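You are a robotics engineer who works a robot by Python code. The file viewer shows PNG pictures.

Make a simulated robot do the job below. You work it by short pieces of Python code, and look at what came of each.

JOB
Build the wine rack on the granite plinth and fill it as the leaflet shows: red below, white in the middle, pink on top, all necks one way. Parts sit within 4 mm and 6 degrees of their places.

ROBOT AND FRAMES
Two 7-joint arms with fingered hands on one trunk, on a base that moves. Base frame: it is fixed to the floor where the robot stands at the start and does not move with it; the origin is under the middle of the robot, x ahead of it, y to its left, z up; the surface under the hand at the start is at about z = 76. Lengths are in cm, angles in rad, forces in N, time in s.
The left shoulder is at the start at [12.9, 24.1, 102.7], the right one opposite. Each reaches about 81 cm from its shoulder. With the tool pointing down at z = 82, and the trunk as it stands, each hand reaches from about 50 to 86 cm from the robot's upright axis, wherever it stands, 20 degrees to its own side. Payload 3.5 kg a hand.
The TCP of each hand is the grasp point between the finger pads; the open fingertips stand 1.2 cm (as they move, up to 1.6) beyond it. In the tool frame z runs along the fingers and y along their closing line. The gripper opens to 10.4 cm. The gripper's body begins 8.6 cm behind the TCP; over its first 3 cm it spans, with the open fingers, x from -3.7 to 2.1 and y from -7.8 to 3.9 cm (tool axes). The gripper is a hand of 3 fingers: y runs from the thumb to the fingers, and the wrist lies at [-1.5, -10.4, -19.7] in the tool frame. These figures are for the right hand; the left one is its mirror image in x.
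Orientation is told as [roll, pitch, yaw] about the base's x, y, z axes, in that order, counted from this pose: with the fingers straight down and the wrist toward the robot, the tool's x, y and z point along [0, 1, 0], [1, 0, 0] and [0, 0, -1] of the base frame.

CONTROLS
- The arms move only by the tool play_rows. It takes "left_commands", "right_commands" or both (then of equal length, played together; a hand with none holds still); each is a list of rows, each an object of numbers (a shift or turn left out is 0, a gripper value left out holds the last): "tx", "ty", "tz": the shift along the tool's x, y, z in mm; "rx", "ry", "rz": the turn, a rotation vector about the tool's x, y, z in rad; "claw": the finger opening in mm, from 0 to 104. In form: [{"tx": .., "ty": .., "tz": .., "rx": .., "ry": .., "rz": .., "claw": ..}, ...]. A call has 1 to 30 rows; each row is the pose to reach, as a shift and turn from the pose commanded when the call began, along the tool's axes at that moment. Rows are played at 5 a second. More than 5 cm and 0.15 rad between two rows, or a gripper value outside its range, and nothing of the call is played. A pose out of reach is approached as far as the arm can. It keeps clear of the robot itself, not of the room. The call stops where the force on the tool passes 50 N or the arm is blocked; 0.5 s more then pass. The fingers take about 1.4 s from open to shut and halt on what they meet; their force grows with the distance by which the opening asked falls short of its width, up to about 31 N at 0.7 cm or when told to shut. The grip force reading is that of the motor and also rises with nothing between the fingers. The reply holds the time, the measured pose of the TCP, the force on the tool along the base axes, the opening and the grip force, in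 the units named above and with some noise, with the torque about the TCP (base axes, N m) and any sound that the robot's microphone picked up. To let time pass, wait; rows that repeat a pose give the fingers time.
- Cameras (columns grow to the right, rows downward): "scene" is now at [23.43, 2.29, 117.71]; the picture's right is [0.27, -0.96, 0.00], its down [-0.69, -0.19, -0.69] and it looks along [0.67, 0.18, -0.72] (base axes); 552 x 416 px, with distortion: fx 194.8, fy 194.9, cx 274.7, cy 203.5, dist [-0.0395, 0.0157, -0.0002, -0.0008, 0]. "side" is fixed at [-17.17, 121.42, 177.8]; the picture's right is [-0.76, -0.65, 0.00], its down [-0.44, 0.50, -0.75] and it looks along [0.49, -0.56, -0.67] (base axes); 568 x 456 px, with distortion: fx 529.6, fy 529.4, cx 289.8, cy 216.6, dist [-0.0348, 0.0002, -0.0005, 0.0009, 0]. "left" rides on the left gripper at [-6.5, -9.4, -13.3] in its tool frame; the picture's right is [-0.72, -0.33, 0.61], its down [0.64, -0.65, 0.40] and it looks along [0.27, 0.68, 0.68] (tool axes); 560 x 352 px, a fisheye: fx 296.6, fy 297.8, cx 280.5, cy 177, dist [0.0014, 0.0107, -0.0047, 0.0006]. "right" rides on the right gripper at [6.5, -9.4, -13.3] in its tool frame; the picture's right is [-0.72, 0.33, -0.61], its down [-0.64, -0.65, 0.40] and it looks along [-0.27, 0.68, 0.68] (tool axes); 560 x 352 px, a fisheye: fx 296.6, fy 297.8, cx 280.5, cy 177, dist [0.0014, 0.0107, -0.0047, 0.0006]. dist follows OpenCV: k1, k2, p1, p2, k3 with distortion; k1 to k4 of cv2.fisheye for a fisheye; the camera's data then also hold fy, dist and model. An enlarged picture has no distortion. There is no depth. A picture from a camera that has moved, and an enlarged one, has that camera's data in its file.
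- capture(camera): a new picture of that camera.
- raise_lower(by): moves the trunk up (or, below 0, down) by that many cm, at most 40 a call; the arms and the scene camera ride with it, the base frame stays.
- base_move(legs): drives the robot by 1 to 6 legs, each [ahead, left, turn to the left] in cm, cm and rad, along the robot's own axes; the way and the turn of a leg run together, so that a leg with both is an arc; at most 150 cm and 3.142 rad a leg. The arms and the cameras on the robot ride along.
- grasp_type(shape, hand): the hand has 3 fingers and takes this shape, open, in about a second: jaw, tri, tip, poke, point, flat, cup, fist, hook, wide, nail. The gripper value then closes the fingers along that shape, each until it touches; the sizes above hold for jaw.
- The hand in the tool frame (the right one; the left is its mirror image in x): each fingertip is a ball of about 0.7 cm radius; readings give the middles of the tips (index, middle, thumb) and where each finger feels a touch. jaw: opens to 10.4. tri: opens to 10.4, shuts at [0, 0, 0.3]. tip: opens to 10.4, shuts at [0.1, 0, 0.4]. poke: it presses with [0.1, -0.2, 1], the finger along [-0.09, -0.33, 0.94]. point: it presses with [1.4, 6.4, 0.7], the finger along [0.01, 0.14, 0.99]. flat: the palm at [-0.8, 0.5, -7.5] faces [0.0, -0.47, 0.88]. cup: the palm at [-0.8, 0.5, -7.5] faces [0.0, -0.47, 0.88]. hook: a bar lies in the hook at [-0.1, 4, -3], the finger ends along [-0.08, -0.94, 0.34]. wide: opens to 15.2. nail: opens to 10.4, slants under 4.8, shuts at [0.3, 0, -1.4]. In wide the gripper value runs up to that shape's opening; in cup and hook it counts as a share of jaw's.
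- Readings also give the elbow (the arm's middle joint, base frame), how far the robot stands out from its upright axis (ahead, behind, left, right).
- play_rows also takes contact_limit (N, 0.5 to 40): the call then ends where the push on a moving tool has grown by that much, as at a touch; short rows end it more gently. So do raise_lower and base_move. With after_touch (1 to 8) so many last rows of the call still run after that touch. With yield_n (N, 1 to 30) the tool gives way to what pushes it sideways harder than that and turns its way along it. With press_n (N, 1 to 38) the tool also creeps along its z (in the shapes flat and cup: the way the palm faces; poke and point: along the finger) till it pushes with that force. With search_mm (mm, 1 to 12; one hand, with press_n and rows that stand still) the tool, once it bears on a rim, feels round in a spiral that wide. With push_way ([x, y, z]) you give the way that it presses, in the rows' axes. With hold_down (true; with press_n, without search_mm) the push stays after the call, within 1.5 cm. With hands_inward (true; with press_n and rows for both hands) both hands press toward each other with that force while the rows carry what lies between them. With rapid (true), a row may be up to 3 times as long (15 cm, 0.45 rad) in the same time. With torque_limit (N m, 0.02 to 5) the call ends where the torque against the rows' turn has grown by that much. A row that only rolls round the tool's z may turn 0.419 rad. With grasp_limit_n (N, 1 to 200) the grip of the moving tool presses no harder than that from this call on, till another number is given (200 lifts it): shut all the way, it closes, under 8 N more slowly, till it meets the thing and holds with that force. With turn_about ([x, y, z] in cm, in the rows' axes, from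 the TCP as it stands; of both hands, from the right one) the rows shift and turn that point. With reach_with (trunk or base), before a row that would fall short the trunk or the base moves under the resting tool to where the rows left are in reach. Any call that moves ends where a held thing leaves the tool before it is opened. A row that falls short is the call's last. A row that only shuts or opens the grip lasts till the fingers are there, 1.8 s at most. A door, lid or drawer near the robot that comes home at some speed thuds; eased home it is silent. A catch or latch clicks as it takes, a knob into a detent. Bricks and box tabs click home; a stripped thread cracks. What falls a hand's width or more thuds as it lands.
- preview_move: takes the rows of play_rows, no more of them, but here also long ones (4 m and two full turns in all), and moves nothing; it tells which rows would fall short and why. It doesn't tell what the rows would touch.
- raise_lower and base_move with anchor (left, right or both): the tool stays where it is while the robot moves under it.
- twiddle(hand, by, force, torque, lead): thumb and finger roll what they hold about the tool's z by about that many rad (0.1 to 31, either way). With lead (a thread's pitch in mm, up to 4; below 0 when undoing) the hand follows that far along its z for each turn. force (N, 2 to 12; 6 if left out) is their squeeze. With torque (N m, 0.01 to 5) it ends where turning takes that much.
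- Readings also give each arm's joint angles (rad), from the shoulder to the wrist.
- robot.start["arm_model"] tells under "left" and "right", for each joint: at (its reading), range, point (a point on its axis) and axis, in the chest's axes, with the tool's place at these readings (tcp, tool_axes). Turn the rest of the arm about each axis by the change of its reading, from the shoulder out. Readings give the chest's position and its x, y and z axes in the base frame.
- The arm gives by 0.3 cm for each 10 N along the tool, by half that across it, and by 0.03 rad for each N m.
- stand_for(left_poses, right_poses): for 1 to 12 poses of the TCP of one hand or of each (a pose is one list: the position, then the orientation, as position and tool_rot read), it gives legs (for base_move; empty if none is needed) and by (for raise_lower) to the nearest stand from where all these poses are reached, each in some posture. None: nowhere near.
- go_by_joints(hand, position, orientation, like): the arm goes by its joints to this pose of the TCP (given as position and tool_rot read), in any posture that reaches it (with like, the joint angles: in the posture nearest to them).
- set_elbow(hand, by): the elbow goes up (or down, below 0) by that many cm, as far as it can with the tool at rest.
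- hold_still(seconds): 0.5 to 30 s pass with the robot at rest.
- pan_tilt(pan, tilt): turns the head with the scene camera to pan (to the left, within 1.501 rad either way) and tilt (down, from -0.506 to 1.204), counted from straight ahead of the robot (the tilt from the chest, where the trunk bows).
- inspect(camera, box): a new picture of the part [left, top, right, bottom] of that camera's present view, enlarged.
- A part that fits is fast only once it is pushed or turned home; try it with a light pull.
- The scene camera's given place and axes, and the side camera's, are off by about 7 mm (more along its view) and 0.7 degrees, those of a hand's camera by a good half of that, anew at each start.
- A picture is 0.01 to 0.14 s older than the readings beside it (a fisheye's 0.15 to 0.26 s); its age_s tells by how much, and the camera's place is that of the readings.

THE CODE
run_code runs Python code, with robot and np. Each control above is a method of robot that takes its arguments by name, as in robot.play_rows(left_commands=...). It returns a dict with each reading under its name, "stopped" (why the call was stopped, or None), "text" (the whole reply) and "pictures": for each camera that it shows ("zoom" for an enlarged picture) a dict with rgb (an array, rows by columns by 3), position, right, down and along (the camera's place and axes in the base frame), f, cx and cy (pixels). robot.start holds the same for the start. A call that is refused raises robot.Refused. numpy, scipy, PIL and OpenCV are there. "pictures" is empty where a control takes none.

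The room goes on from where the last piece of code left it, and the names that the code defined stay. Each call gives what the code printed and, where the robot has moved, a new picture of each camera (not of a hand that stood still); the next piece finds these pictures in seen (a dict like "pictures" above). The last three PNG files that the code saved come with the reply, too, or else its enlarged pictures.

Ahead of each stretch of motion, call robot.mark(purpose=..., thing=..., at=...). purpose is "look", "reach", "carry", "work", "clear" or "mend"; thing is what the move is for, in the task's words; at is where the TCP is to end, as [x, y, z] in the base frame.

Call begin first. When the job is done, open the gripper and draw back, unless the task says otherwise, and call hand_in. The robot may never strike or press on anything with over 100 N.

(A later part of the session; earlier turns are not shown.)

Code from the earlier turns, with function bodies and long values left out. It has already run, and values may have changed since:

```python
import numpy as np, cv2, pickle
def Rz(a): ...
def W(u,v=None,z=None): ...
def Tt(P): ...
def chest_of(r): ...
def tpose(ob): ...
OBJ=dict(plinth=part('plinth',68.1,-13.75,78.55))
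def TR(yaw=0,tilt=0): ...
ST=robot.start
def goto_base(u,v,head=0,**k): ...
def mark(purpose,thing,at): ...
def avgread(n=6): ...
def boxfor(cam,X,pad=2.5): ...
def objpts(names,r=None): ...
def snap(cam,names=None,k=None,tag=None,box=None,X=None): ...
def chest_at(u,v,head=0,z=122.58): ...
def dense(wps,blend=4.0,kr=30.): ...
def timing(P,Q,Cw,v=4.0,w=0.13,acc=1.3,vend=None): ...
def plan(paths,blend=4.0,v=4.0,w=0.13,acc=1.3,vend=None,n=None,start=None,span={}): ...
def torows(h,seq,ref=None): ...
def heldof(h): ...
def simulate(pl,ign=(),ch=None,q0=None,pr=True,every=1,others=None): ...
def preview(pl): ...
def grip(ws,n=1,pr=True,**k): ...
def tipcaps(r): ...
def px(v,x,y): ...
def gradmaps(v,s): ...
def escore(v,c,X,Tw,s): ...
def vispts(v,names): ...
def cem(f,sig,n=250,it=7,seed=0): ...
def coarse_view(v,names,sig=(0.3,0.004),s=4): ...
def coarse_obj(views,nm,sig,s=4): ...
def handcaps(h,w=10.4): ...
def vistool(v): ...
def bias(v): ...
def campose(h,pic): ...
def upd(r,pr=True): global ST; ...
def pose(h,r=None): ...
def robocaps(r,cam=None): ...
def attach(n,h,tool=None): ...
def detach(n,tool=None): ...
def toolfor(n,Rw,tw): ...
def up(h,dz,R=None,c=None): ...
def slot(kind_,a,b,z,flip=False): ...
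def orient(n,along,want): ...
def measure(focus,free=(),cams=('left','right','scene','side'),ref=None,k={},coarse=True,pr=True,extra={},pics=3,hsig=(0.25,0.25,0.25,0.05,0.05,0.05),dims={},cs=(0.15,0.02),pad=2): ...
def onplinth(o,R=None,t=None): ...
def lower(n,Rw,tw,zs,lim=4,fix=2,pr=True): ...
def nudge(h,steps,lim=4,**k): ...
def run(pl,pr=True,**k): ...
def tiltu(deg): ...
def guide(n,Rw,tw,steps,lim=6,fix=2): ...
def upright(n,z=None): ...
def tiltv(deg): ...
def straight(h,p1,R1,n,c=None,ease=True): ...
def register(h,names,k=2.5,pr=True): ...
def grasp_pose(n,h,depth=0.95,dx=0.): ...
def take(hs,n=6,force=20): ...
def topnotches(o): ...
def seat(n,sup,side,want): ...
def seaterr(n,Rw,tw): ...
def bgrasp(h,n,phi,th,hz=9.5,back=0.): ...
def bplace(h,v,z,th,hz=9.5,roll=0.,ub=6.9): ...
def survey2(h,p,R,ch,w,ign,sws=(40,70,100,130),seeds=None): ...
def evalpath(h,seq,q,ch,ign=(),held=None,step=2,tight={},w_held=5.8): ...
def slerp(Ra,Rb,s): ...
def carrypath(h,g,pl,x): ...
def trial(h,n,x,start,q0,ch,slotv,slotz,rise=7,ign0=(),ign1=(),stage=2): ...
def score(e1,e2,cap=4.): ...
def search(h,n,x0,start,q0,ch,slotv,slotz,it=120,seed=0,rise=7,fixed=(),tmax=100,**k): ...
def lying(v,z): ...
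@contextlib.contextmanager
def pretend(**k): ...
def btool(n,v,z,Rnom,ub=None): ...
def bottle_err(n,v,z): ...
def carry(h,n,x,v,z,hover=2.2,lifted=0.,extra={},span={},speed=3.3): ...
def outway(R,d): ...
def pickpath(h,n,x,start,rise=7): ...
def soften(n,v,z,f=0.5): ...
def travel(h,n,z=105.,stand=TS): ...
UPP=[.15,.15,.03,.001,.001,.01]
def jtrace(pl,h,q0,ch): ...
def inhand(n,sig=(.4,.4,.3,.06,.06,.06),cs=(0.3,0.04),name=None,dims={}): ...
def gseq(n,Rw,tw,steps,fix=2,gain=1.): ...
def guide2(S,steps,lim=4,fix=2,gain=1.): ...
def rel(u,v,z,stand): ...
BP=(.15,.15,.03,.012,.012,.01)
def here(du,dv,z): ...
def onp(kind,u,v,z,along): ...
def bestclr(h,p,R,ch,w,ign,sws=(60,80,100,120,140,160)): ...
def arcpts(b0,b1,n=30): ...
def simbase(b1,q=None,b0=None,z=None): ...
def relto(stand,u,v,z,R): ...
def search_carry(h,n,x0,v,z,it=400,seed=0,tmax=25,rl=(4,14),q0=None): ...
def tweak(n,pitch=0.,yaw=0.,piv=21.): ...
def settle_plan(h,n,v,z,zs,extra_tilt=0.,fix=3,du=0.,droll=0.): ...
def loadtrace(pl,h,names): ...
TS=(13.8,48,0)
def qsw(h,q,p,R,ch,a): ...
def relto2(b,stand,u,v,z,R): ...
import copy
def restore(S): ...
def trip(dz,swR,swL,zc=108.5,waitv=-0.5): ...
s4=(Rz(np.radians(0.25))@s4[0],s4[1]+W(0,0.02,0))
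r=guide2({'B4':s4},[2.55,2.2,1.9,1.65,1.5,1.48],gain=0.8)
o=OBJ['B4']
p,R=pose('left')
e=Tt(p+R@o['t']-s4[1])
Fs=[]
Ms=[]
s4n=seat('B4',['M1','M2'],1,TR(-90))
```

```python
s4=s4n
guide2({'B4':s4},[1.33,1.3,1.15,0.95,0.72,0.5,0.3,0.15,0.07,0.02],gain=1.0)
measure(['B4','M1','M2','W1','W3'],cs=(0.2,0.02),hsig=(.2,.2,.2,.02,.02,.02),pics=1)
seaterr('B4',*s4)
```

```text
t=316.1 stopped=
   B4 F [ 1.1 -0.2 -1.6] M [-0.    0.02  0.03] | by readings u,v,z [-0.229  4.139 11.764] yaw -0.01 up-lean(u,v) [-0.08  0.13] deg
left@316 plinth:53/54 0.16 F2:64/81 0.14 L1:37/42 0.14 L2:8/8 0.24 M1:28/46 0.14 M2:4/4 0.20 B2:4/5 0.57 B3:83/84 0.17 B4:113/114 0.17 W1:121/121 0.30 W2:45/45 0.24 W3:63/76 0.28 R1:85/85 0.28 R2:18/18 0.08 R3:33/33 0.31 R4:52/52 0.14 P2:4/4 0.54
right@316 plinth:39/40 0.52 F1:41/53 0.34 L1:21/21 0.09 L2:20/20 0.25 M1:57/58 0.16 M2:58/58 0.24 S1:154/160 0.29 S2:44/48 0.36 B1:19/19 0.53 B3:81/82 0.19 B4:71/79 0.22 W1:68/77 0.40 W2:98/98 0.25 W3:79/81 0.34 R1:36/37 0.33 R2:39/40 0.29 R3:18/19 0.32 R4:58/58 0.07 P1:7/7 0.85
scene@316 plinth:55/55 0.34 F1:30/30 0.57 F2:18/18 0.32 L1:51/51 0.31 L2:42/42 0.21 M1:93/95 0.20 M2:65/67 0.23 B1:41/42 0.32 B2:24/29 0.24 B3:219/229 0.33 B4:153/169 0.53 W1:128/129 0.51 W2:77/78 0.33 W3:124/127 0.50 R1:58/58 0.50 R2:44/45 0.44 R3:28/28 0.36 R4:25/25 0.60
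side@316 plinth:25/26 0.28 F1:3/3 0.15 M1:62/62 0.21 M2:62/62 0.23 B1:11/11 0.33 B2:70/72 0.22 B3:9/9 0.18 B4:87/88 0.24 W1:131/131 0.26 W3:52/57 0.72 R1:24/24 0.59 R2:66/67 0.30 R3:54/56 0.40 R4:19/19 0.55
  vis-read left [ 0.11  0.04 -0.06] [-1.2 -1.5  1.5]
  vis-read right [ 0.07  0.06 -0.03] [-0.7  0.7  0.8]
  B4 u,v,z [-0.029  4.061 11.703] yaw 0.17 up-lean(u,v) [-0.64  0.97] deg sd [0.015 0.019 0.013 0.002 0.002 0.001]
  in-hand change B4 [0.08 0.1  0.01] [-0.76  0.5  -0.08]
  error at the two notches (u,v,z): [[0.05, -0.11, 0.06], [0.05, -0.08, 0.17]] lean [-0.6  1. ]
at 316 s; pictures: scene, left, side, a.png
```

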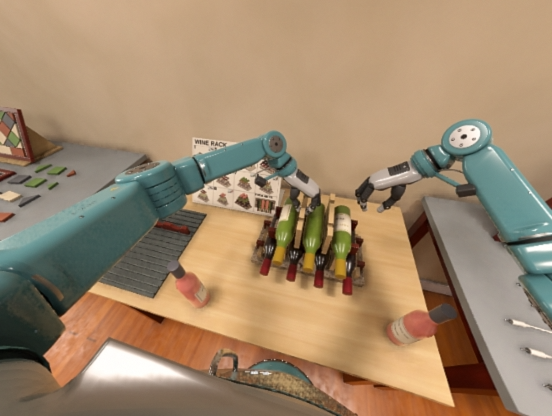

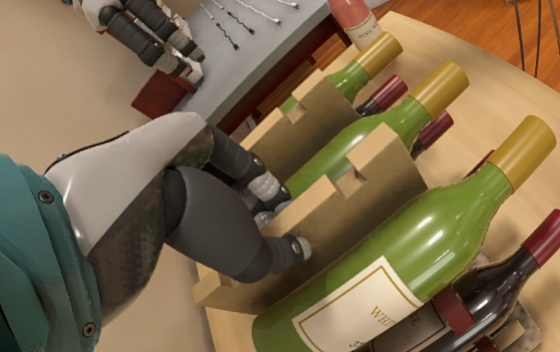

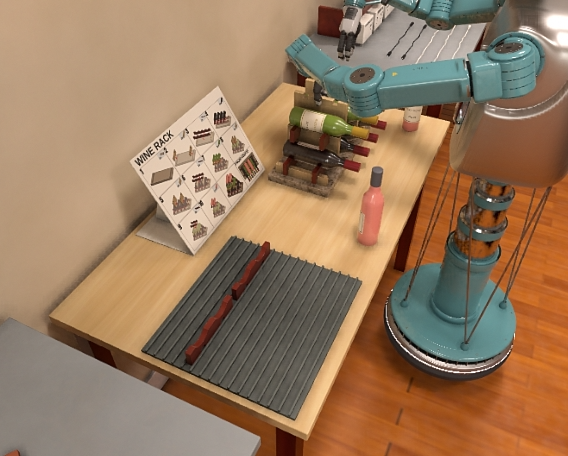

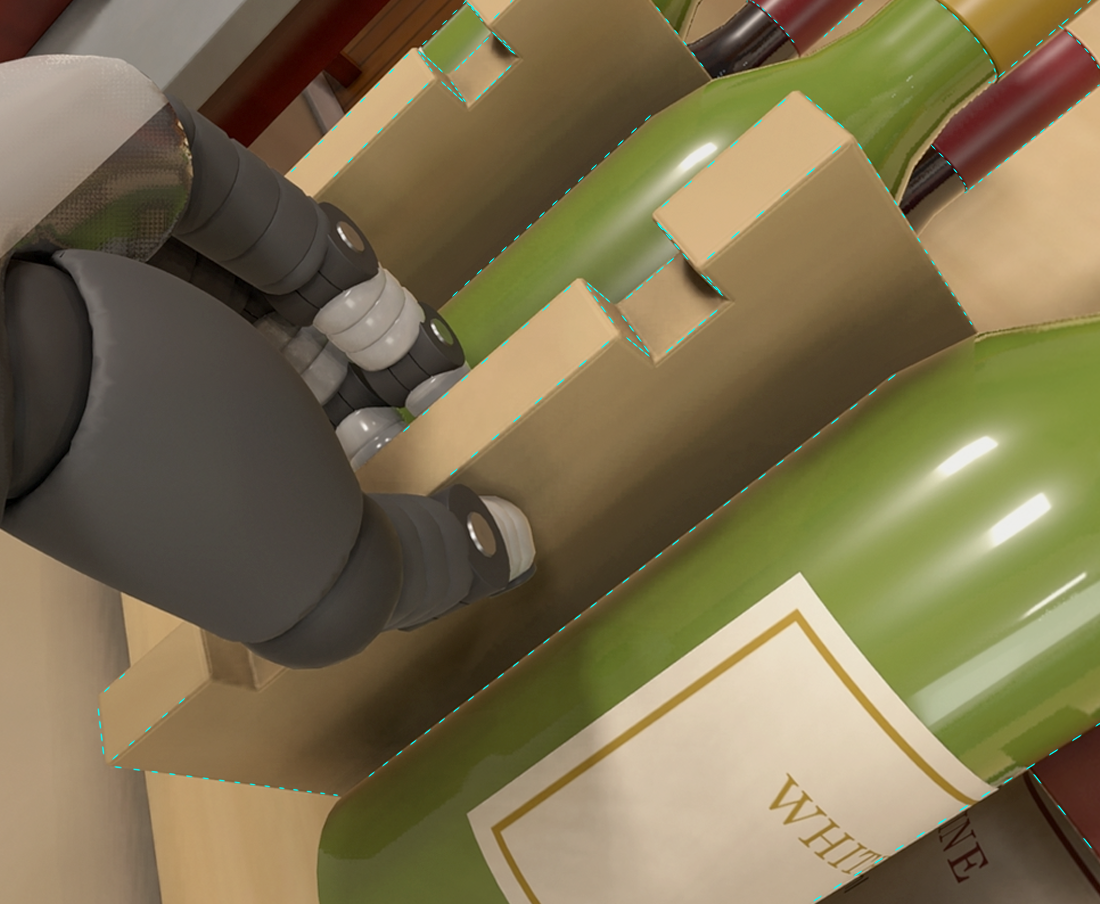

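```python
detach('B4');upright('B4',11.655);print(onplinth(OBJ['B4']))
aR=relto(TS,63.5,43.4,104.5,TR());aL=relto(TS,63.5,64.3,104.5,TR())
mark('clear','board',aL[0])
grip({'left':2.4},n=1)
pR,RR=pose('right');pL,RL=pose('left')
pl=plan({'right':[(aR[0],aR[1],2.4)],'left':[(pL+[0,0,5],RL,2.4),(aL[0],aL[1],2.4)]},span={'right':(0.2,1.0)},blend=3)
q,mn,er=simulate(pl)
gR=grasp_pose('S1','right',depth=1.05,dx=-0.4);gL=grasp_pose('S2','left',depth=1.05,dx=0.4)
print(Tt(gR[0]),Tt(gL[0]))
ch0=chest_of(ST)
for sw in (None,60,75,90):
    qq=dict(q)
    if sw: qq['right']=qsw('right',q['right'],aR[0],aR[1],ch0,sw)[0]
    print('== sw',sw)
    ch,tools=simbase(TS,q=qq)
    p2=plan({'right':[(gR[0]+[0,0,2.8],gR[1],2.4),(gR[0],gR[1],2.4)],'left':[(gL[0]+[0,0,2.8],gL[1],2.4),(gL[0],gL[1],2.4)]},start=tools,vend=0.5)
    simulate(p2,ch=ch,q0=qq,ign=('S1','S2'))
```

```text
u,v,z [-0.029  4.061 11.655] yaw 0.17 up-lean(u,v) [0. 0.] deg
t=317.4 stopped=None base [ 13.418 -13.369  -0.006] chest [ 16.135 -13.328 128.41 ]
  left [67.95 -9.87 98.33] [ -0.   -1.6 -91.8] w 2.37 gf 0.1 F [-0.1  0.3 -0.4] sw 73 el [ 47.  17. 120.] [ 1.32  0.3  -1.31  1.02  1.8  -1.15 -1.04]
  right [ 66.53 -28.02 106.03] [-0.  -0.9 90.2] w 2.17 gf 0.1 F [-0.4  0.3  0.5] sw 45 el [ 44. -49. 116.] [ 1.13  0.44 -0.69  1.27  1.46 -1.62 -0.97]
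   tips left [[-0.62, 1.93, 0.4], [1.12, 1.96, 0.4], [0.01, -2.02, 0.32]] []
rows 19 | l.idx3-B4 0.3@0, l.th3-W1 1.6@0, l.mid3-W3 1.8@0, l.th3-B4 2.5@2, l.mid3-B4 2.8@3, l-r 2.9@18, r.th3-B3 3.6@18, r.idx3-B3 4.1@14, l.mid2-B3 4.2@0
   right ikerr 0.01 end [ 0.95  0.21 -0.89  1.87  0.32 -1.84  0.96] sw 43 margin [1.83 0.61 1.67 0.62 1.4  0.17 2.03] maxstep 0.18
   left ikerr 0.01 end [ 1.41  0.78 -1.43  2.04  0.8  -1.42  1.28] sw 83 margin [1.54 0.71 1.12 0.47 1.06 0.59 1.72] maxstep 0.18
[63.5   43.502 79.694] [63.434 64.126 79.687]
== sw None
drive: r.th3-B4 4.6, r.th3-B3 4.6, r.mid3-B4 5.0, r.mid3-B3 5.1, r.elbow-P1 5.8
rows 12 | r.elbow-P1 0.3@8, l.th3-tray 1.0@11, r.th3-tray 1.0@11, l.th3-table 2.3@11, r.th3-table 2.3@11, l-r 2.6@11, r-body 8.3@11, r.idx2-leaflet 15.4@11, r.mid2-leaflet 15.6@10
   right ikerr 0.01 end [ 0.64  0.19 -1.1   1.34  0.04 -1.14  1.09] sw 44 margin [1.79 0.59 1.47 0.65 2.55 0.19 1.91] maxstep 0.10
   left ikerr 0.01 end [ 0.98  0.58 -1.64  1.52  0.31 -0.94  1.44] sw 86 margin [1.57 0.98 0.93 0.48 2.08 0.6  1.56] maxstep 0.08
== sw 60
drive: r.th3-B4 4.6, r.th3-B3 4.6, r.mid3-B4 5.0, r.mid3-B3 5.1, r.idx3-B4 6.0
rows 12 | r.elbow-P1 0.9@11, l.th3-tray 1.0@11, r.th3-tray 1.0@11, l.th3-table 2.3@11, r.th3-table 2.3@11, l-r 2.6@11, r-body 11.2@11, r.idx2-leaflet 15.4@11, r.mid2-leaflet 15.6@10
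   right ikerr 0.01 end [ 0.81  0.25 -1.37  1.34  0.18 -1.12  1.29] sw 61 margin [1.83 0.65 1.2  0.65 2.34 0.29 1.71] maxstep 0.08
   left ikerr 0.01 end [ 0.98  0.58 -1.64  1.52  0.31 -0.94  1.44] sw 86 margin [1.57 0.98 0.93 0.48 2.08 0.6  1.56] maxstep 0.08
== sw 75
drive: r.th3-B4 4.6, r.th3-B3 4.6, r.mid3-B4 5.0, r.mid3-B3 5.1, r.idx3-B4 6.0
rows 12 | l.th3-tray 1.0@11, r.th3-tray 1.0@11, l.th3-table 2.3@11, r.th3-table 2.3@11, l-r 2.6@11, r.elbow-P1 3.4@11, r-body 13.2@11, r.idx2-leaflet 15.4@11, r.mid2-leaflet 15.6@10
   right ikerr 0.01 end [ 0.97  0.26 -1.62  1.34  0.29 -1.08  1.48] sw 76 margin [1.63 0.66 0.95 0.65 2.18 0.41 1.53] maxstep 0.07
   left ikerr 0.01 end [ 0.98  0.58 -1.64  1.52  0.31 -0.94  1.44] sw 86 margin [1.57 0.98 0.93 0.48 2.08 0.6  1.56] maxstep 0.08
== sw 90
drive: r.th3-B4 4.6, r.th3-B3 4.6, r.mid3-B4 5.0, r.mid3-B3 5.1, r.idx3-B4 6.0
rows 12 | l.th3-tray 1.0@11, r.th3-tray 1.0@11, l.th3-table 2.3@11, r.th3-table 2.3@11, l-r 2.6@11, r.elbow-P1 6.6@11, r-body 14.4@11, r.mid2-leaflet 15.4@11, l-body 18.1@0
   right ikerr 0.01 end [ 1.12  0.24 -1.86  1.34  0.4  -1.02  1.66] sw 90 margin [1.41 0.64 0.7  0.65 2.04 0.56 1.35] maxstep 0.07
   left ikerr 0.01 end [ 0.98  0.58 -1.64  1.52  0.31 -0.94  1.44] sw 86 margin [1.57 0.98 0.93 0.48 2.08 0.6  1.56] maxstep 0.08
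at 317 s; pictures: scene, left, side
```

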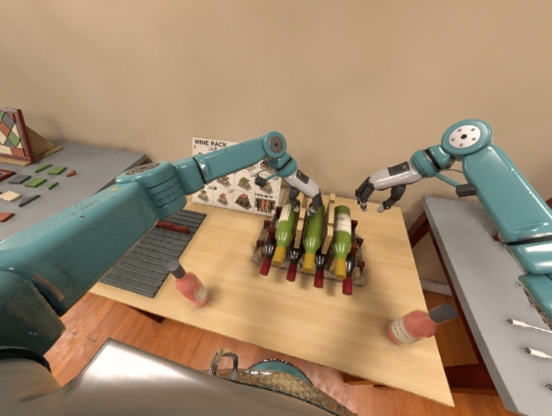

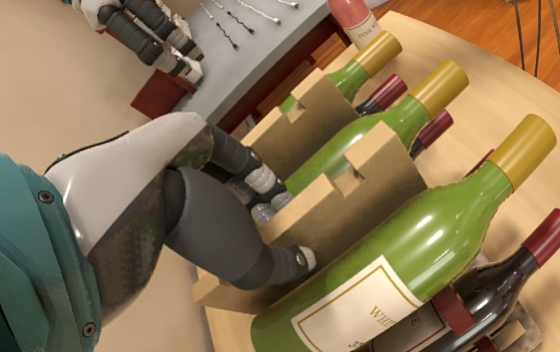

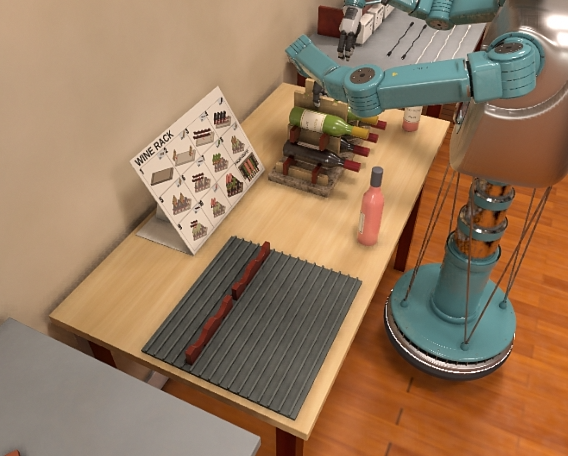

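```python
for st in [(10,54,0),(8,54,0),(6,55,0),(8,57,0),(5,58,0)]:
    print('=====',st)
    aR=relto(st,63.5,43.4,104.5,TR());aL=relto(st,63.5,64.3,104.5,TR())
    pl=plan({'right':[(aR[0],aR[1],2.4)],'left':[(pL+[0,0,5],RL,2.4),(aL[0],aL[1],2.4)]},span={'right':(0.2,1.0)},blend=3)
    q,mn,er=simulate(pl)
    ch,tools=simbase(st,q=q)
    p2=plan({'right':[(gR[0]+[0,0,2.8],gR[1],2.4),(gR[0],gR[1],2.4)],'left':[(gL[0]+[0,0,2.8],gL[1],2.4),(gL[0],gL[1],2.4)]},start=tools,vend=0.5)
    simulate(p2,ch=ch,q0=q,ign=('S1','S2','tray','table'))
```

```text
===== (10, 54, 0)
rows 19 | l.idx3-B4 0.3@0, l.th3-W1 1.6@0, l.mid3-W3 1.8@0, l.th3-B4 2.4@2, l.mid3-B4 2.8@3, l-r 2.9@18, l.mid2-B3 4.2@0, r.idx3-B3 5.8@18, l.mid3-B3 6.0@2
   right ikerr 0.01 end [ 0.96  0.34 -0.8   1.81  0.41 -1.72  0.84] sw 45 margin [1.83 0.74 1.76 0.69 1.4  0.29 2.03] maxstep 0.16
   left ikerr 0.01 end [ 1.46  0.55 -1.47  1.81  0.8  -1.41  1.29] sw 83 margin [1.5  0.71 1.09 0.7  1.06 0.6  1.71] maxstep 0.19
drive: r.th3-B4 4.7, r.th3-B3 4.7, r.mid3-B3 5.0, r.mid3-B4 5.1, r.idx3-B4 5.5
rows 12 | l-r 2.6@11, r.elbow-P1 4.0@7, r-body 10.6@11, r.idx2-leaflet 15.4@11, r.mid2-leaflet 15.6@10, l-body 15.7@11, r.mid1-lstand 22.0@11, l.idx1-leaflet 24.4@11, l.idx2-leaflet 24.7@9
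   right ikerr 0.01 end [ 0.65  0.27 -0.98  1.27  0.13 -1.03  0.93] sw 46 margin [1.8  0.67 1.59 0.71 2.46 0.31 2.07] maxstep 0.10
   left ikerr 0.01 end [ 1.04  0.35 -1.67  1.27  0.39 -0.92  1.42] sw 85 margin [1.52 0.75 0.9  0.71 2.07 0.61 1.58] maxstep 0.07
===== (8, 54, 0)
rows 19 | l.idx3-B4 0.3@0, l.th3-W1 1.6@0, l.mid3-W3 1.8@0, l.th3-B4 2.4@2, l.mid3-B4 2.8@3, l-r 2.9@18, l.mid2-B3 4.2@0, r.idx3-B3 5.8@18, l.mid3-B3 6.0@2
   right ikerr 0.00 end [ 0.99  0.32 -0.8   1.72  0.42 -1.67  0.81] sw 44 margin [1.83 0.72 1.76 0.77 1.4  0.34 2.03] maxstep 0.16
   left ikerr 0.01 end [ 1.48  0.52 -1.48  1.72  0.82 -1.37  1.25] sw 83 margin [1.49 0.71 1.08 0.79 1.06 0.64 1.76] maxstep 0.18
drive: r.th3-B4 4.7, r.th3-B3 4.7, r.mid3-B3 5.1, r.mid3-B4 5.1, r.idx3-B4 5.5
rows 12 | l-r 2.6@11, r.elbow-P1 5.1@6, r-body 10.1@11, l-body 15.1@11, r.idx2-leaflet 15.4@11, r.mid2-leaflet 15.6@10, r.mid1-lstand 22.0@11, l.idx1-leaflet 24.4@11, l.idx2-leaflet 24.7@9
   right ikerr 0.01 end [ 0.7   0.22 -0.96  1.16  0.15 -0.98  0.89] sw 45 margin [1.85 0.63 1.6  0.8  2.45 0.35 2.11] maxstep 0.09
   left ikerr 0.01 end [ 1.06  0.31 -1.66  1.15  0.44 -0.86  1.36] sw 85 margin [1.5  0.71 0.9  0.8  2.06 0.65 1.64] maxstep 0.07
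===== (6, 55, 0)
rows 19 | l.idx3-B4 0.3@0, l.th3-W1 1.6@0, l.mid3-W3 1.8@0, l.th3-B4 2.4@2, l.mid3-B4 2.8@3, l-r 2.9@18, l.mid2-B3 4.2@0, l.mid3-B3 6.0@2, l.idx3-W3 6.1@3
   right ikerr 0.01 end [ 1.01  0.32 -0.79  1.63  0.43 -1.62  0.77] sw 45 margin [1.83 0.72 1.77 0.84 1.4  0.38 2.03] maxstep 0.15
   left ikerr 0.01 end [ 1.49  0.46 -1.5   1.6   0.84 -1.33  1.21] sw 84 margin [1.47 0.71 1.07 0.89 1.06 0.68 1.79] maxstep 0.18
drive: r.th3-B4 4.8, r.th3-B3 4.8, r.mid3-B3 5.3, r.mid3-B4 5.5, r.idx3-B4 6.0
rows 12 | l-r 2.6@11, r.elbow-P1 6.5@6, r-body 10.2@11, l-body 13.9@11, r.mid2-leaflet 15.4@11, r.mid1-lstand 22.0@11, l.idx1-leaflet 24.4@11, l.idx2-leaflet 24.7@9, r.mid2-lstand 24.7@3
   right ikerr 0.01 end [ 0.74  0.2  -0.94  1.05  0.19 -0.92  0.83] sw 45 margin [1.89 0.6  1.63 0.89 2.44 0.41 2.17] maxstep 0.09
   left ikerr 0.01 end [ 1.08  0.23 -1.67  1.01  0.5  -0.81  1.31] sw 85 margin [1.49 0.63 0.9  0.92 2.04 0.69 1.7 ] maxstep 0.08
===== (8, 57, 0)
rows 19 | l.idx3-B4 0.3@0, l.th3-W1 1.6@0, l.mid3-W3 1.8@0, l.th3-B4 2.4@2, l.mid3-B4 2.9@3, l-r 2.9@18, l.mid2-B3 4.2@0, l.mid3-B3 6.0@2, l.idx3-W3 6.1@3
   right ikerr 0.01 end [ 0.97  0.39 -0.77  1.75  0.46 -1.65  0.78] sw 45 margin [1.83 0.8  1.8  0.75 1.4  0.36 2.03] maxstep 0.15
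   left ikerr 0.01 end [ 1.49  0.43 -1.5   1.67  0.81 -1.39  1.28] sw 83 margin [1.48 0.71 1.07 0.84 1.06 0.62 1.72] maxstep 0.19
drive: r.th3-B4 4.7, r.th3-B3 4.7, r.mid3-B4 5.1, r.mid3-B3 5.3, l.idx3-B4 5.4
rows 12 | l-r 2.6@11, r.elbow-P1 5.9@6, r-body 11.4@11, l-body 13.7@11, r.idx2-leaflet 15.4@11, r.mid2-leaflet 15.6@10, r.mid1-lstand 22.0@11, l.idx1-leaflet 24.4@11, l.idx2-leaflet 24.7@9
   right ikerr 0.01 end [ 0.67  0.29 -0.92  1.2   0.18 -0.96  0.84] sw 46 margin [1.82 0.69 1.64 0.76 2.42 0.37 2.16] maxstep 0.09
   left ikerr 0.01 end [ 1.07  0.22 -1.69  1.09  0.45 -0.88  1.39] sw 85 margin [1.49 0.62 0.88 0.85 2.06 0.63 1.61] maxstep 0.08
===== (5, 58, 0)
rows 19 | l.idx3-B4 0.3@0, l.th3-W1 1.6@0, l.mid3-W3 1.8@0, l.th3-B4 2.4@2, l.mid3-B4 2.9@4, l-r 2.9@18, l.mid2-B3 4.2@0, l.mid3-B3 6.0@2, l.idx3-W3 6.1@3
   right ikerr 0.01 end [ 1.01  0.38 -0.76  1.61  0.47 -1.58  0.71] sw 45 margin [1.83 0.78 1.81 0.87 1.4  0.38 2.03] maxstep 0.15
   left ikerr 0.01 end [ 1.51  0.36 -1.51  1.5   0.85 -1.32  1.22] sw 84 margin [1.46 0.71 1.05 0.97 1.06 0.69 1.79] maxstep 0.18
drive: r.th3-B4 4.8, r.th3-B3 4.8, l.th3-B4 5.1, r.mid3-B3 5.2, r.mid3-B4 5.4
rows 12 | l-r 2.6@11, r.elbow-P1 7.9@6, r-body 11.2@11, l-body 12.1@11, r.idx2-leaflet 15.4@11, r.mid2-leaflet 15.6@10, r.mid1-lstand 22.0@11, l.idx1-leaflet 24.4@11, l.idx2-leaflet 24.7@9
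   right ikerr 0.01 end [ 0.74  0.24 -0.9   1.02  0.24 -0.88  0.75] sw 46 margin [1.89 0.64 1.67 0.9  2.4  0.45 2.25] maxstep 0.09
   left ikerr 0.01 end [ 1.09  0.1  -1.68  0.85  0.55 -0.78  1.28] sw 85 margin [1.47 0.5  0.88 0.81 2.03 0.7  1.71] maxstep 0.08
at 317 s; pictures: none, as the robot has not moved
```

```python
TS2=(6,55,0)
aR=relto(TS2,63.5,43.4,104.5,TR());aL=relto(TS2,63.5,64.3,104.5,TR())
pl=plan({'right':[(aR[0],aR[1],2.4)],'left':[(pL+[0,0,5],RL,2.4),(aL[0],aL[1],2.4)]},span={'right':(0.15,1.0)},blend=3)
q,mn,er=simulate(pl)
r=run(pl)
measure(['B4','B3','M1','M2'],free=['B3','B4'],extra={'B3':BP,'B4':BP},pics=3)
ch,tools=simbase(TS2)
```

```text
rows 18 | l.idx3-B4 0.3@0, l.th3-W1 1.6@0, l.mid3-W3 1.9@0, l.th3-B4 2.7@2, l.mid3-B4 2.8@3, l-r 2.9@17, l.mid2-B3 4.2@0, l.idx3-B3 6.1@2, l.idx3-W3 6.2@3
   right ikerr 0.00 end [ 1.01  0.32 -0.79  1.63  0.43 -1.62  0.77] sw 45 margin [1.83 0.72 1.77 0.84 1.4  0.38 2.03] maxstep 0.15
   left ikerr 0.01 end [ 1.5   0.46 -1.5   1.6   0.84 -1.33  1.21] sw 84 margin [1.47 0.71 1.07 0.9  1.06 0.68 1.79] maxstep 0.19
t=321.2 stopped=None base [ 13.418 -13.369  -0.006] chest [ 16.139 -13.423 128.52 ]
  left [ 70.94  -4.34 104.57] [ 0.2  0.1 -0.2] w 2.37 gf 0.1 F [ 0.4 -0.2  0. ] sw 84 el [ 47.  21. 124.] [ 1.5   0.46 -1.5   1.6   0.84 -1.33  1.21]
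  right [ 70.72 -25.17 104.4 ] [ 0.3 -0.1 -0.5] w 2.17 gf 0.0 F [ 0.5 -0.1  0.5] sw 43 el [ 43. -45. 112.] [ 1.    0.3  -0.77  1.64  0.41 -1.62  0.76]
   miss right [-0.12  0.15 -0.1 ] [ 5.8 -1.1 -2.3]
   miss left [-0.03  0.08  0.07] [2.9 0.9 1.7]
left@321 plinth:32/32 0.08 F2:20/20 0.12 L2:33/33 0.52 M1:27/35 0.35 M2:59/59 0.14 B3:161/167 0.33 B4:177/216 0.23 W1:62/63 0.18 W2:16/22 0.04 W3:78/78 0.07 R1:22/22 0.36 R2:30/30 0.36 R3:6/6 0.09
right@321 plinth:30/30 0.13 F1:22/23 0.24 L1:5/5 0.62 L2:26/26 0.12 M1:37/47 0.29 M2:55/57 0.12 B3:192/223 0.16 B4:141/141 0.20 W1:19/19 0.15 W2:65/65 0.29 W3:70/71 0.44 R3:33/33 0.20 R4:24/24 0.62
scene@321 plinth:24/24 0.39 F1:20/20 0.38 F2:19/19 0.33 L1:28/28 0.35 L2:43/43 0.21 M1:96/97 0.18 M2:79/81 0.14 B1:10/10 0.53 B2:24/29 0.27 B3:223/236 0.62 B4:208/236 0.43 W1:110/112 0.39 W2:47/49 0.37 W3:94/94 0.32 R1:36/36 0.59 R2:9/10 0.38 R3:8/8 0.37 R4:22/22 0.80
side@321 plinth:12/13 0.33 M1:61/62 0.16 M2:62/62 0.18 B1:14/14 0.40 B2:73/74 0.16 B3:45/49 0.34 B4:145/154 0.26 W1:94/95 0.19 W3:17/17 0.09 R1:24/24 0.78 R2:34/34 0.29 R3:5/5 0.69
  vis-read left [ 0.   -0.14  0.03] [ -1.5   1.2 -14.6]
  vis-read right [-0.02 -0.11  0.04] [-3.7  0.1 20.6]
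  B3 u,v,z [-0.049 -4.423 11.67 ] yaw -0.38 up-lean(u,v) [0.03 0.49] deg sd [0.013 0.01  0.014 0.001 0.002 0.001]
  B4 u,v,z [-0.069  4.057 11.662] yaw -0.09 up-lean(u,v) [-0.08  0.41] deg sd [0.015 0.011 0.011 0.001 0.002 0.001]
drive: r.th3-B3 4.7, r.th3-B4 4.7, r.mid3-B3 5.4, r.mid3-B4 5.5, r.idx3-B4 5.8
at 321 s; pictures: scene, right, left, side, a.png, b.png, c.png
```

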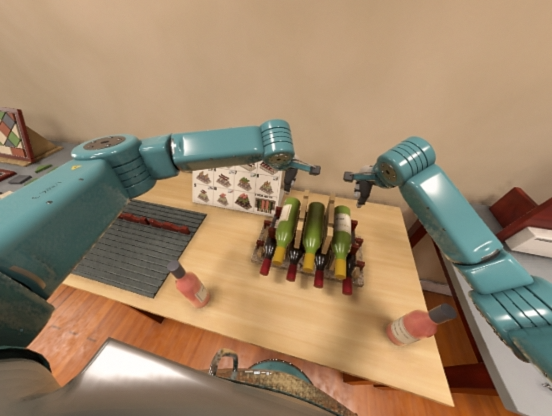

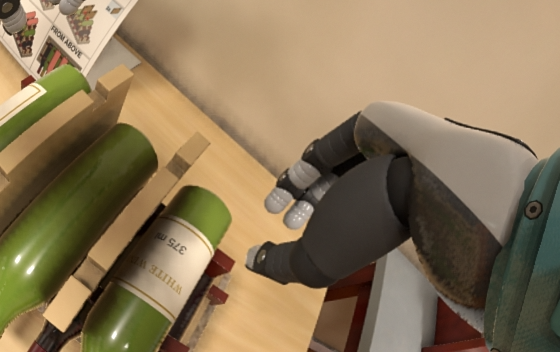

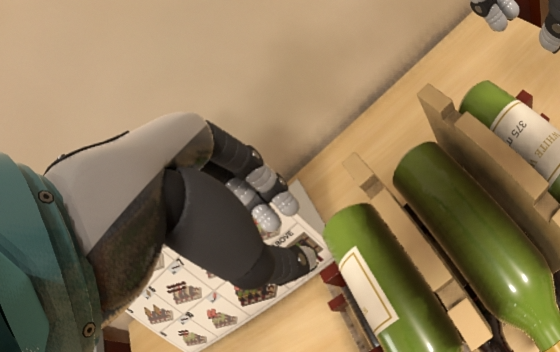

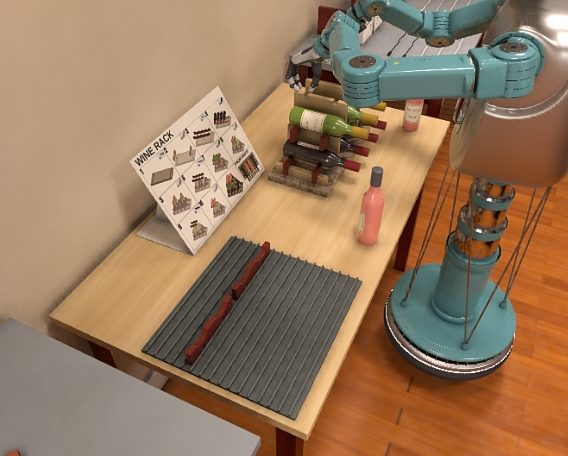

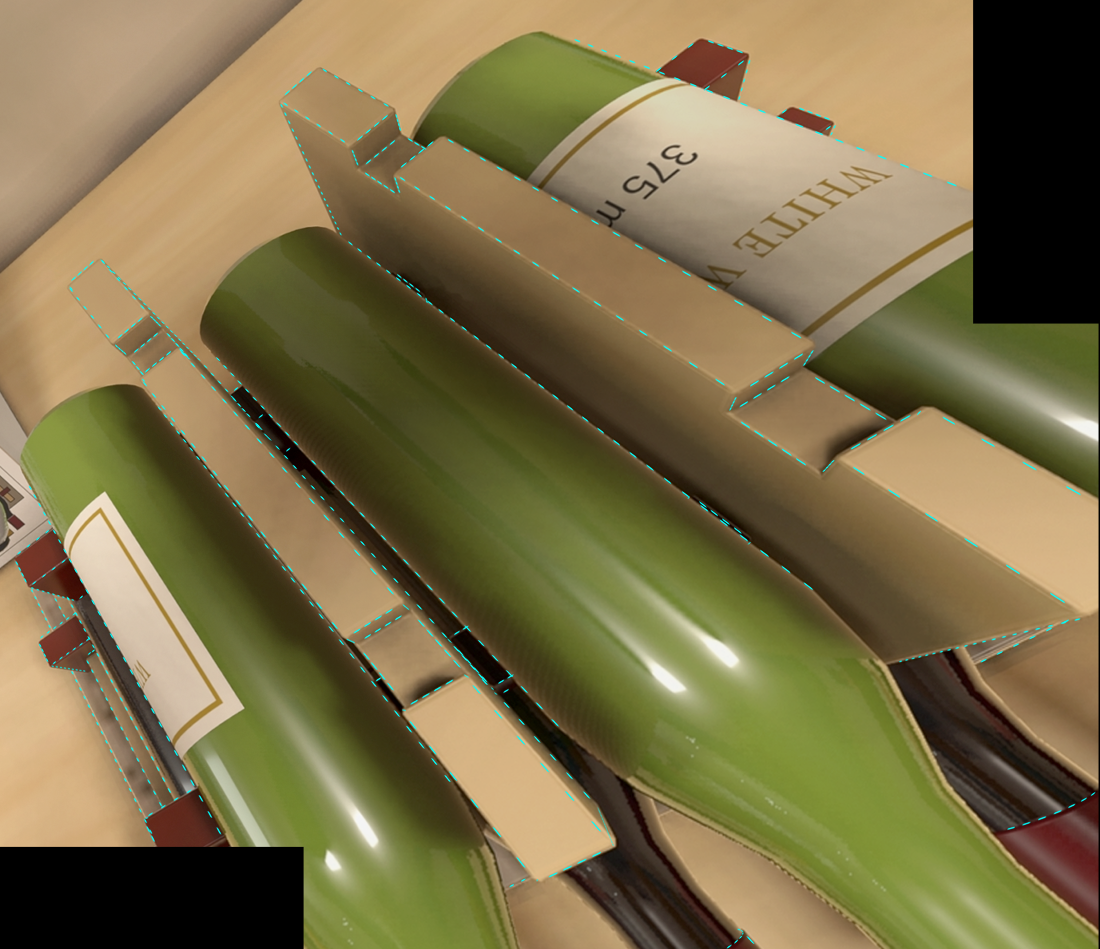

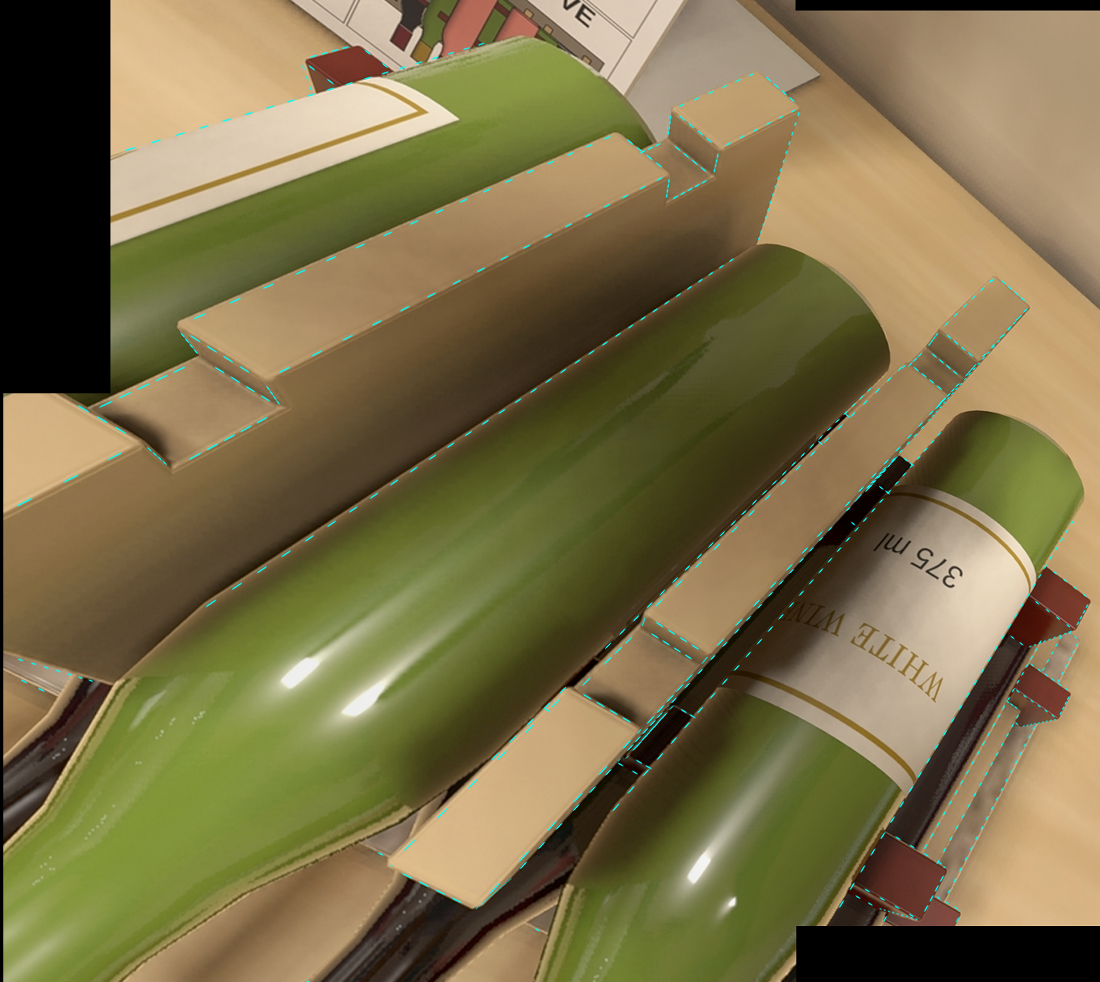

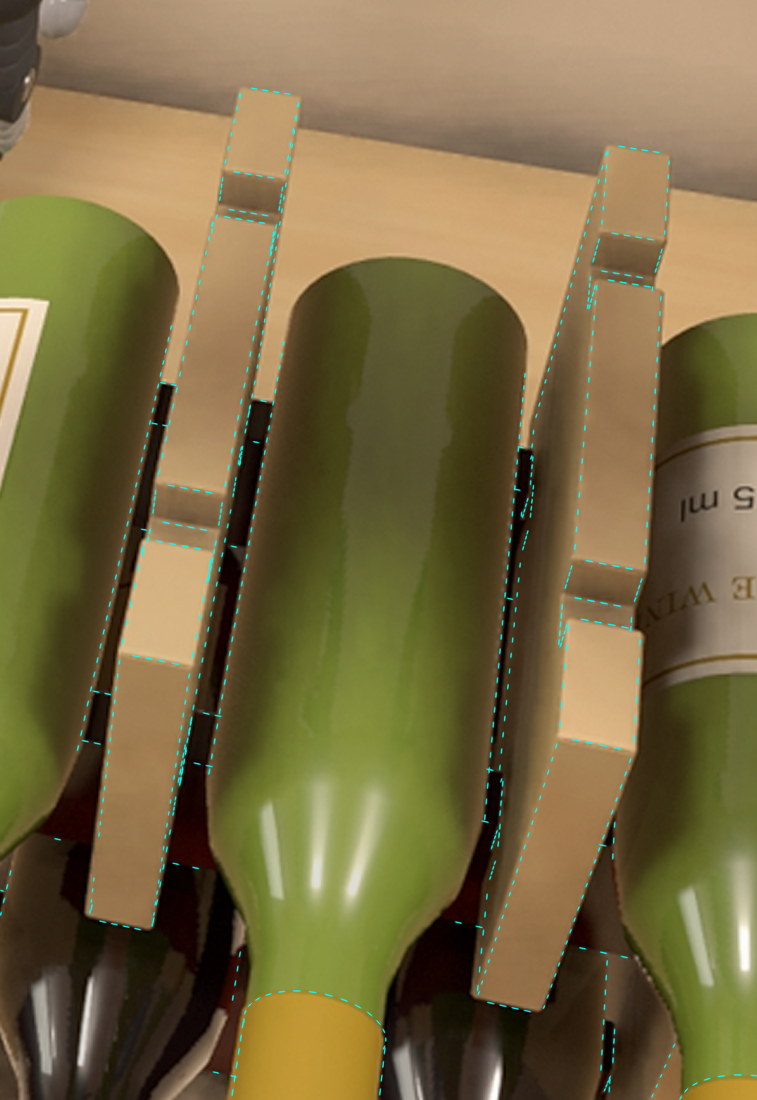

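```python
gR=grasp_pose('S1','right',depth=1.05,dx=-0.4);gL=grasp_pose('S2','left',depth=1.05,dx=0.4)
mark('reach','short rails',gR[0])
r=goto_base(*TS2)
pl=plan({'right':[(gR[0]+[0,0,2.8],gR[1],2.6)],'left':[(gL[0]+[0,0,2.8],gL[1],2.6)]},vend=0.5)
q,mn,er=simulate(pl)
if min(v[0] for k,v in mn.items() if k[1]=='P1')>4 and max(er.values())<0.05:
    r=run(pl)
    register('right',['S1','S2']);register('left',['S2','S1'])
    print(tpose(OBJ['S1']),tpose(OBJ['S2']))
```

```text
t=325.5 stopped=None base [ 6.518 55.198  0.001] chest [  8.746  54.984 128.5  ]
  left [ 63.29  64.52 104.56] [0.2 0.  0.3] w 2.37 gf 0.1 F [-0.8 -1.1  0.6] sw 84 el [ 39.  90. 124.] [ 1.5   0.46 -1.5   1.6   0.84 -1.33  1.21]
  right [ 63.36  43.92 104.51] [ 0.4 -0.2  0.3] w 2.17 gf 0.1 F [0.2 0.7 0. ] sw 43 el [ 36.  24. 112.] [ 1.    0.31 -0.77  1.64  0.41 -1.62  0.76]
rows 11 | r.th3-S1 1.0@10, l.th3-S2 1.1@10, l-r 2.6@10, l.th3-tray 3.8@10, r.th3-tray 3.8@10, l.th3-table 5.1@10, r.th3-table 5.1@10, r.elbow-P1 6.2@6, l.idx3-S1 10.2@10
   right ikerr 0.01 end [ 0.73  0.25 -0.9   1.22  0.19 -1.04  0.82] sw 44 margin [1.89 0.65 1.66 0.88 2.46 0.4  2.18] maxstep 0.09
   left ikerr 0.00 end [ 1.14  0.29 -1.65  1.17  0.51 -0.91  1.33] sw 85 margin [1.49 0.7  0.91 0.91 2.04 0.69 1.67] maxstep 0.06
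t=328.0 stopped=None base [ 6.521 55.208  0.001] chest [  8.738  55.028 128.51 ]
  left [63.59 64.31 82.52] [0.2 0.2 0.3] w 2.53 gf 0.2 F [-0.8  0.5  0.4] sw 84 el [ 36.  85. 114.] [ 1.13  0.28 -1.64  1.16  0.51 -0.92  1.32]
  right [63.51 43.44 82.37] [-0.2 -0.1  0.5] w 2.35 gf 0.0 F [-0.4  0.6  0.1] sw 44 el [ 30.  26. 106.] [ 0.73  0.24 -0.9   1.21  0.18 -1.03  0.81]
   miss right [ 0.01 -0.06 -0.12] [-4.3 -1.4  8.1]
   miss left [0.16 0.18 0.03] [4.  3.  4.8]
right@328 S1:106/106 0.09 S2:99/99 0.10
  vis-read right [0.02 0.   0.35] [-1.4 -3.3 -2.6]
left@328 S1:101/101 0.12 S2:105/105 0.11
  vis-read left [-0.08  0.04  0.5 ] [ 0.3 -3.5  1.7]
[63.5   43.802 76.648 -0.    -0.    89.988] [63.514 63.826 76.641 -0.    -0.    90.021]
at 328 s; pictures: scene, right, left, side, 2397_zoom.png, 2398_zoom.png, 2399_zoom.png
```

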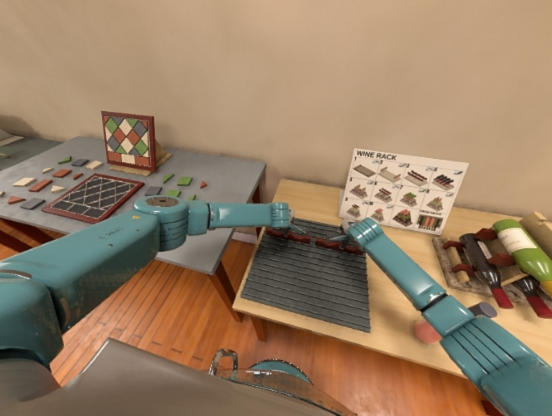

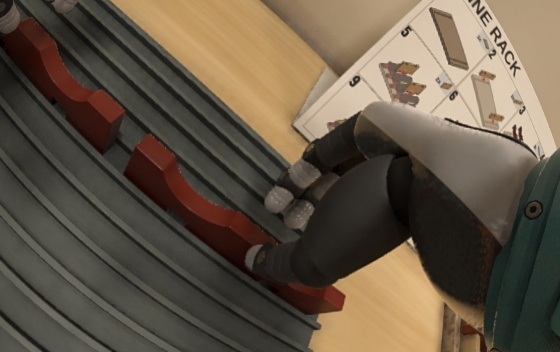

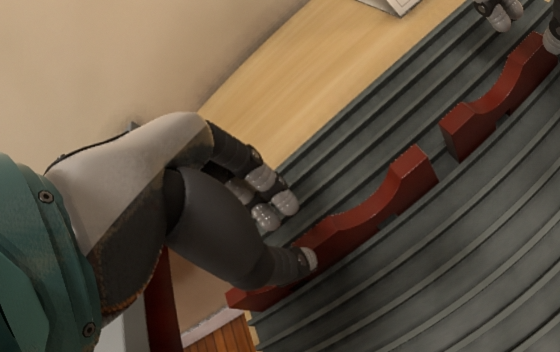

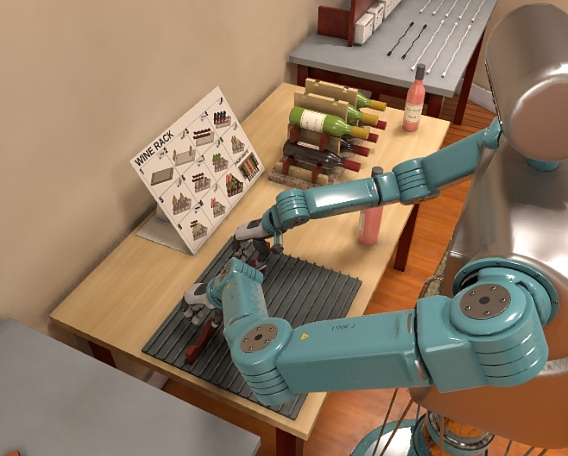

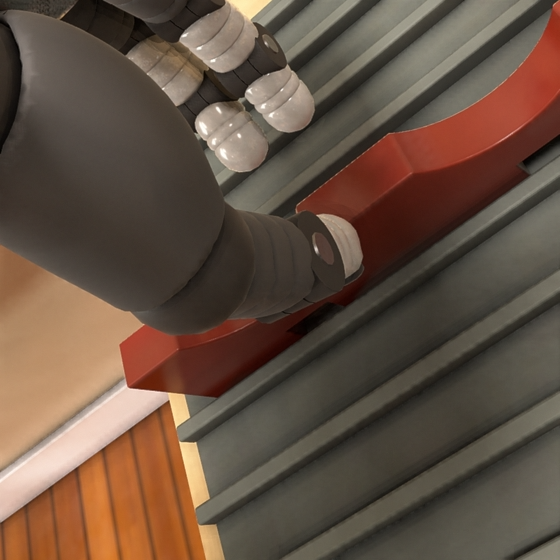

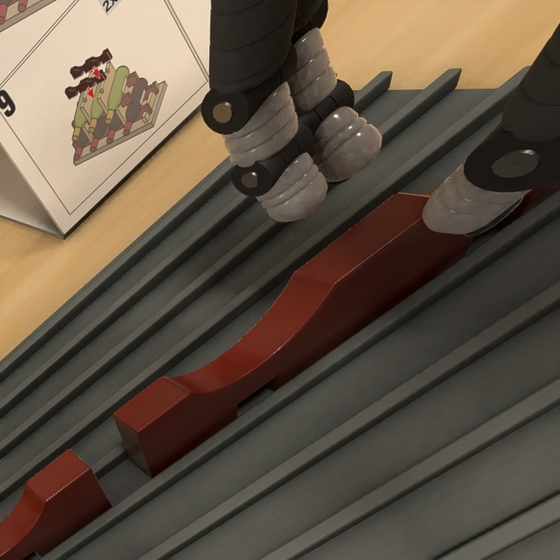

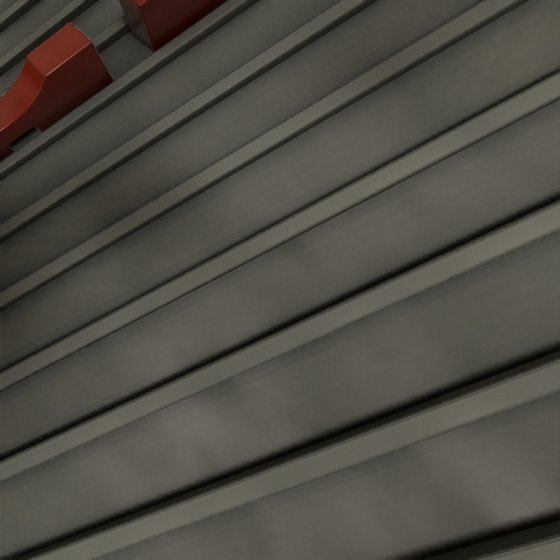

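```python
gR=grasp_pose('S1','right',depth=0.95,dx=-0.4);gL=grasp_pose('S2','left',depth=0.95,dx=0.4)
take({'right':('S1',gR),'left':('S2',gL)},n=7)
for n in('S1','S2'): print(OBJ[n]['t'].round(2))
sN=seat('S1',['B3','B4'],-1,TR());sF=seat('S2',['B3','B4'],1,TR())
print(onplinth(OBJ['S1'],*sN),onplinth(OBJ['S2'],*sF))
tN=toolfor('S1',*sN);tF=toolfor('S2',*sF);print(Tt(tN[0]),Tt(tF[0]))
```

```text
t=329.9 stopped=None base [ 6.521 55.208  0.001] chest [  8.723  55.012 128.52 ]
  left [63.42 64.03 79.34] [-0.2 -0.1 -0.2] w 2.53 gf 0.1 F [-0.4  0.6 -0.1] sw 83 el [ 36.  84. 112.] [ 1.07  0.23 -1.64  1.03  0.47 -0.82  1.31]
  right [63.49 43.51 79.54] [ 0.2  0.1 -0.2] w 2.35 gf 0.1 F [-0.5 -0.6 -0.7] sw 43 el [ 30.  27. 106.] [ 0.71  0.21 -0.9   1.09  0.16 -0.94  0.82]
   miss right [-0.01  0.01 -0.26] [ 3.7  1.8 -2.8]
   miss left [-0.02 -0.09 -0.45] [-4.  -1.4 -3.5]
   right w 0.8 gf 20.1 F [-0.2 -0.5 -0.2] [[0.48, 0.65, 0.5], [-1.06, 0.71, 0.42], [-0.04, -0.66, 0.3]]
   left w 0.81 gf 20.1 F [-0.3  0.6 -0.1] [[-0.72, 0.48, 0.29], [1.02, 0.54, 0.41], [-0.08, -0.81, 0.32]]
[0.31 0.02 2.87]
[-0.2   0.09  2.69]
u,v,z [-4.87  -0.097 19.018] yaw 0.25 up-lean(u,v) [0. 0.] deg u,v,z [ 4.745 -0.136 19.022] yaw 0.25 up-lean(u,v) [0. 0.] deg
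[ 63.235 -14.457 100.024] [ 72.764 -13.962  99.851]
at 331 s; pictures: scene, right, left, side
```

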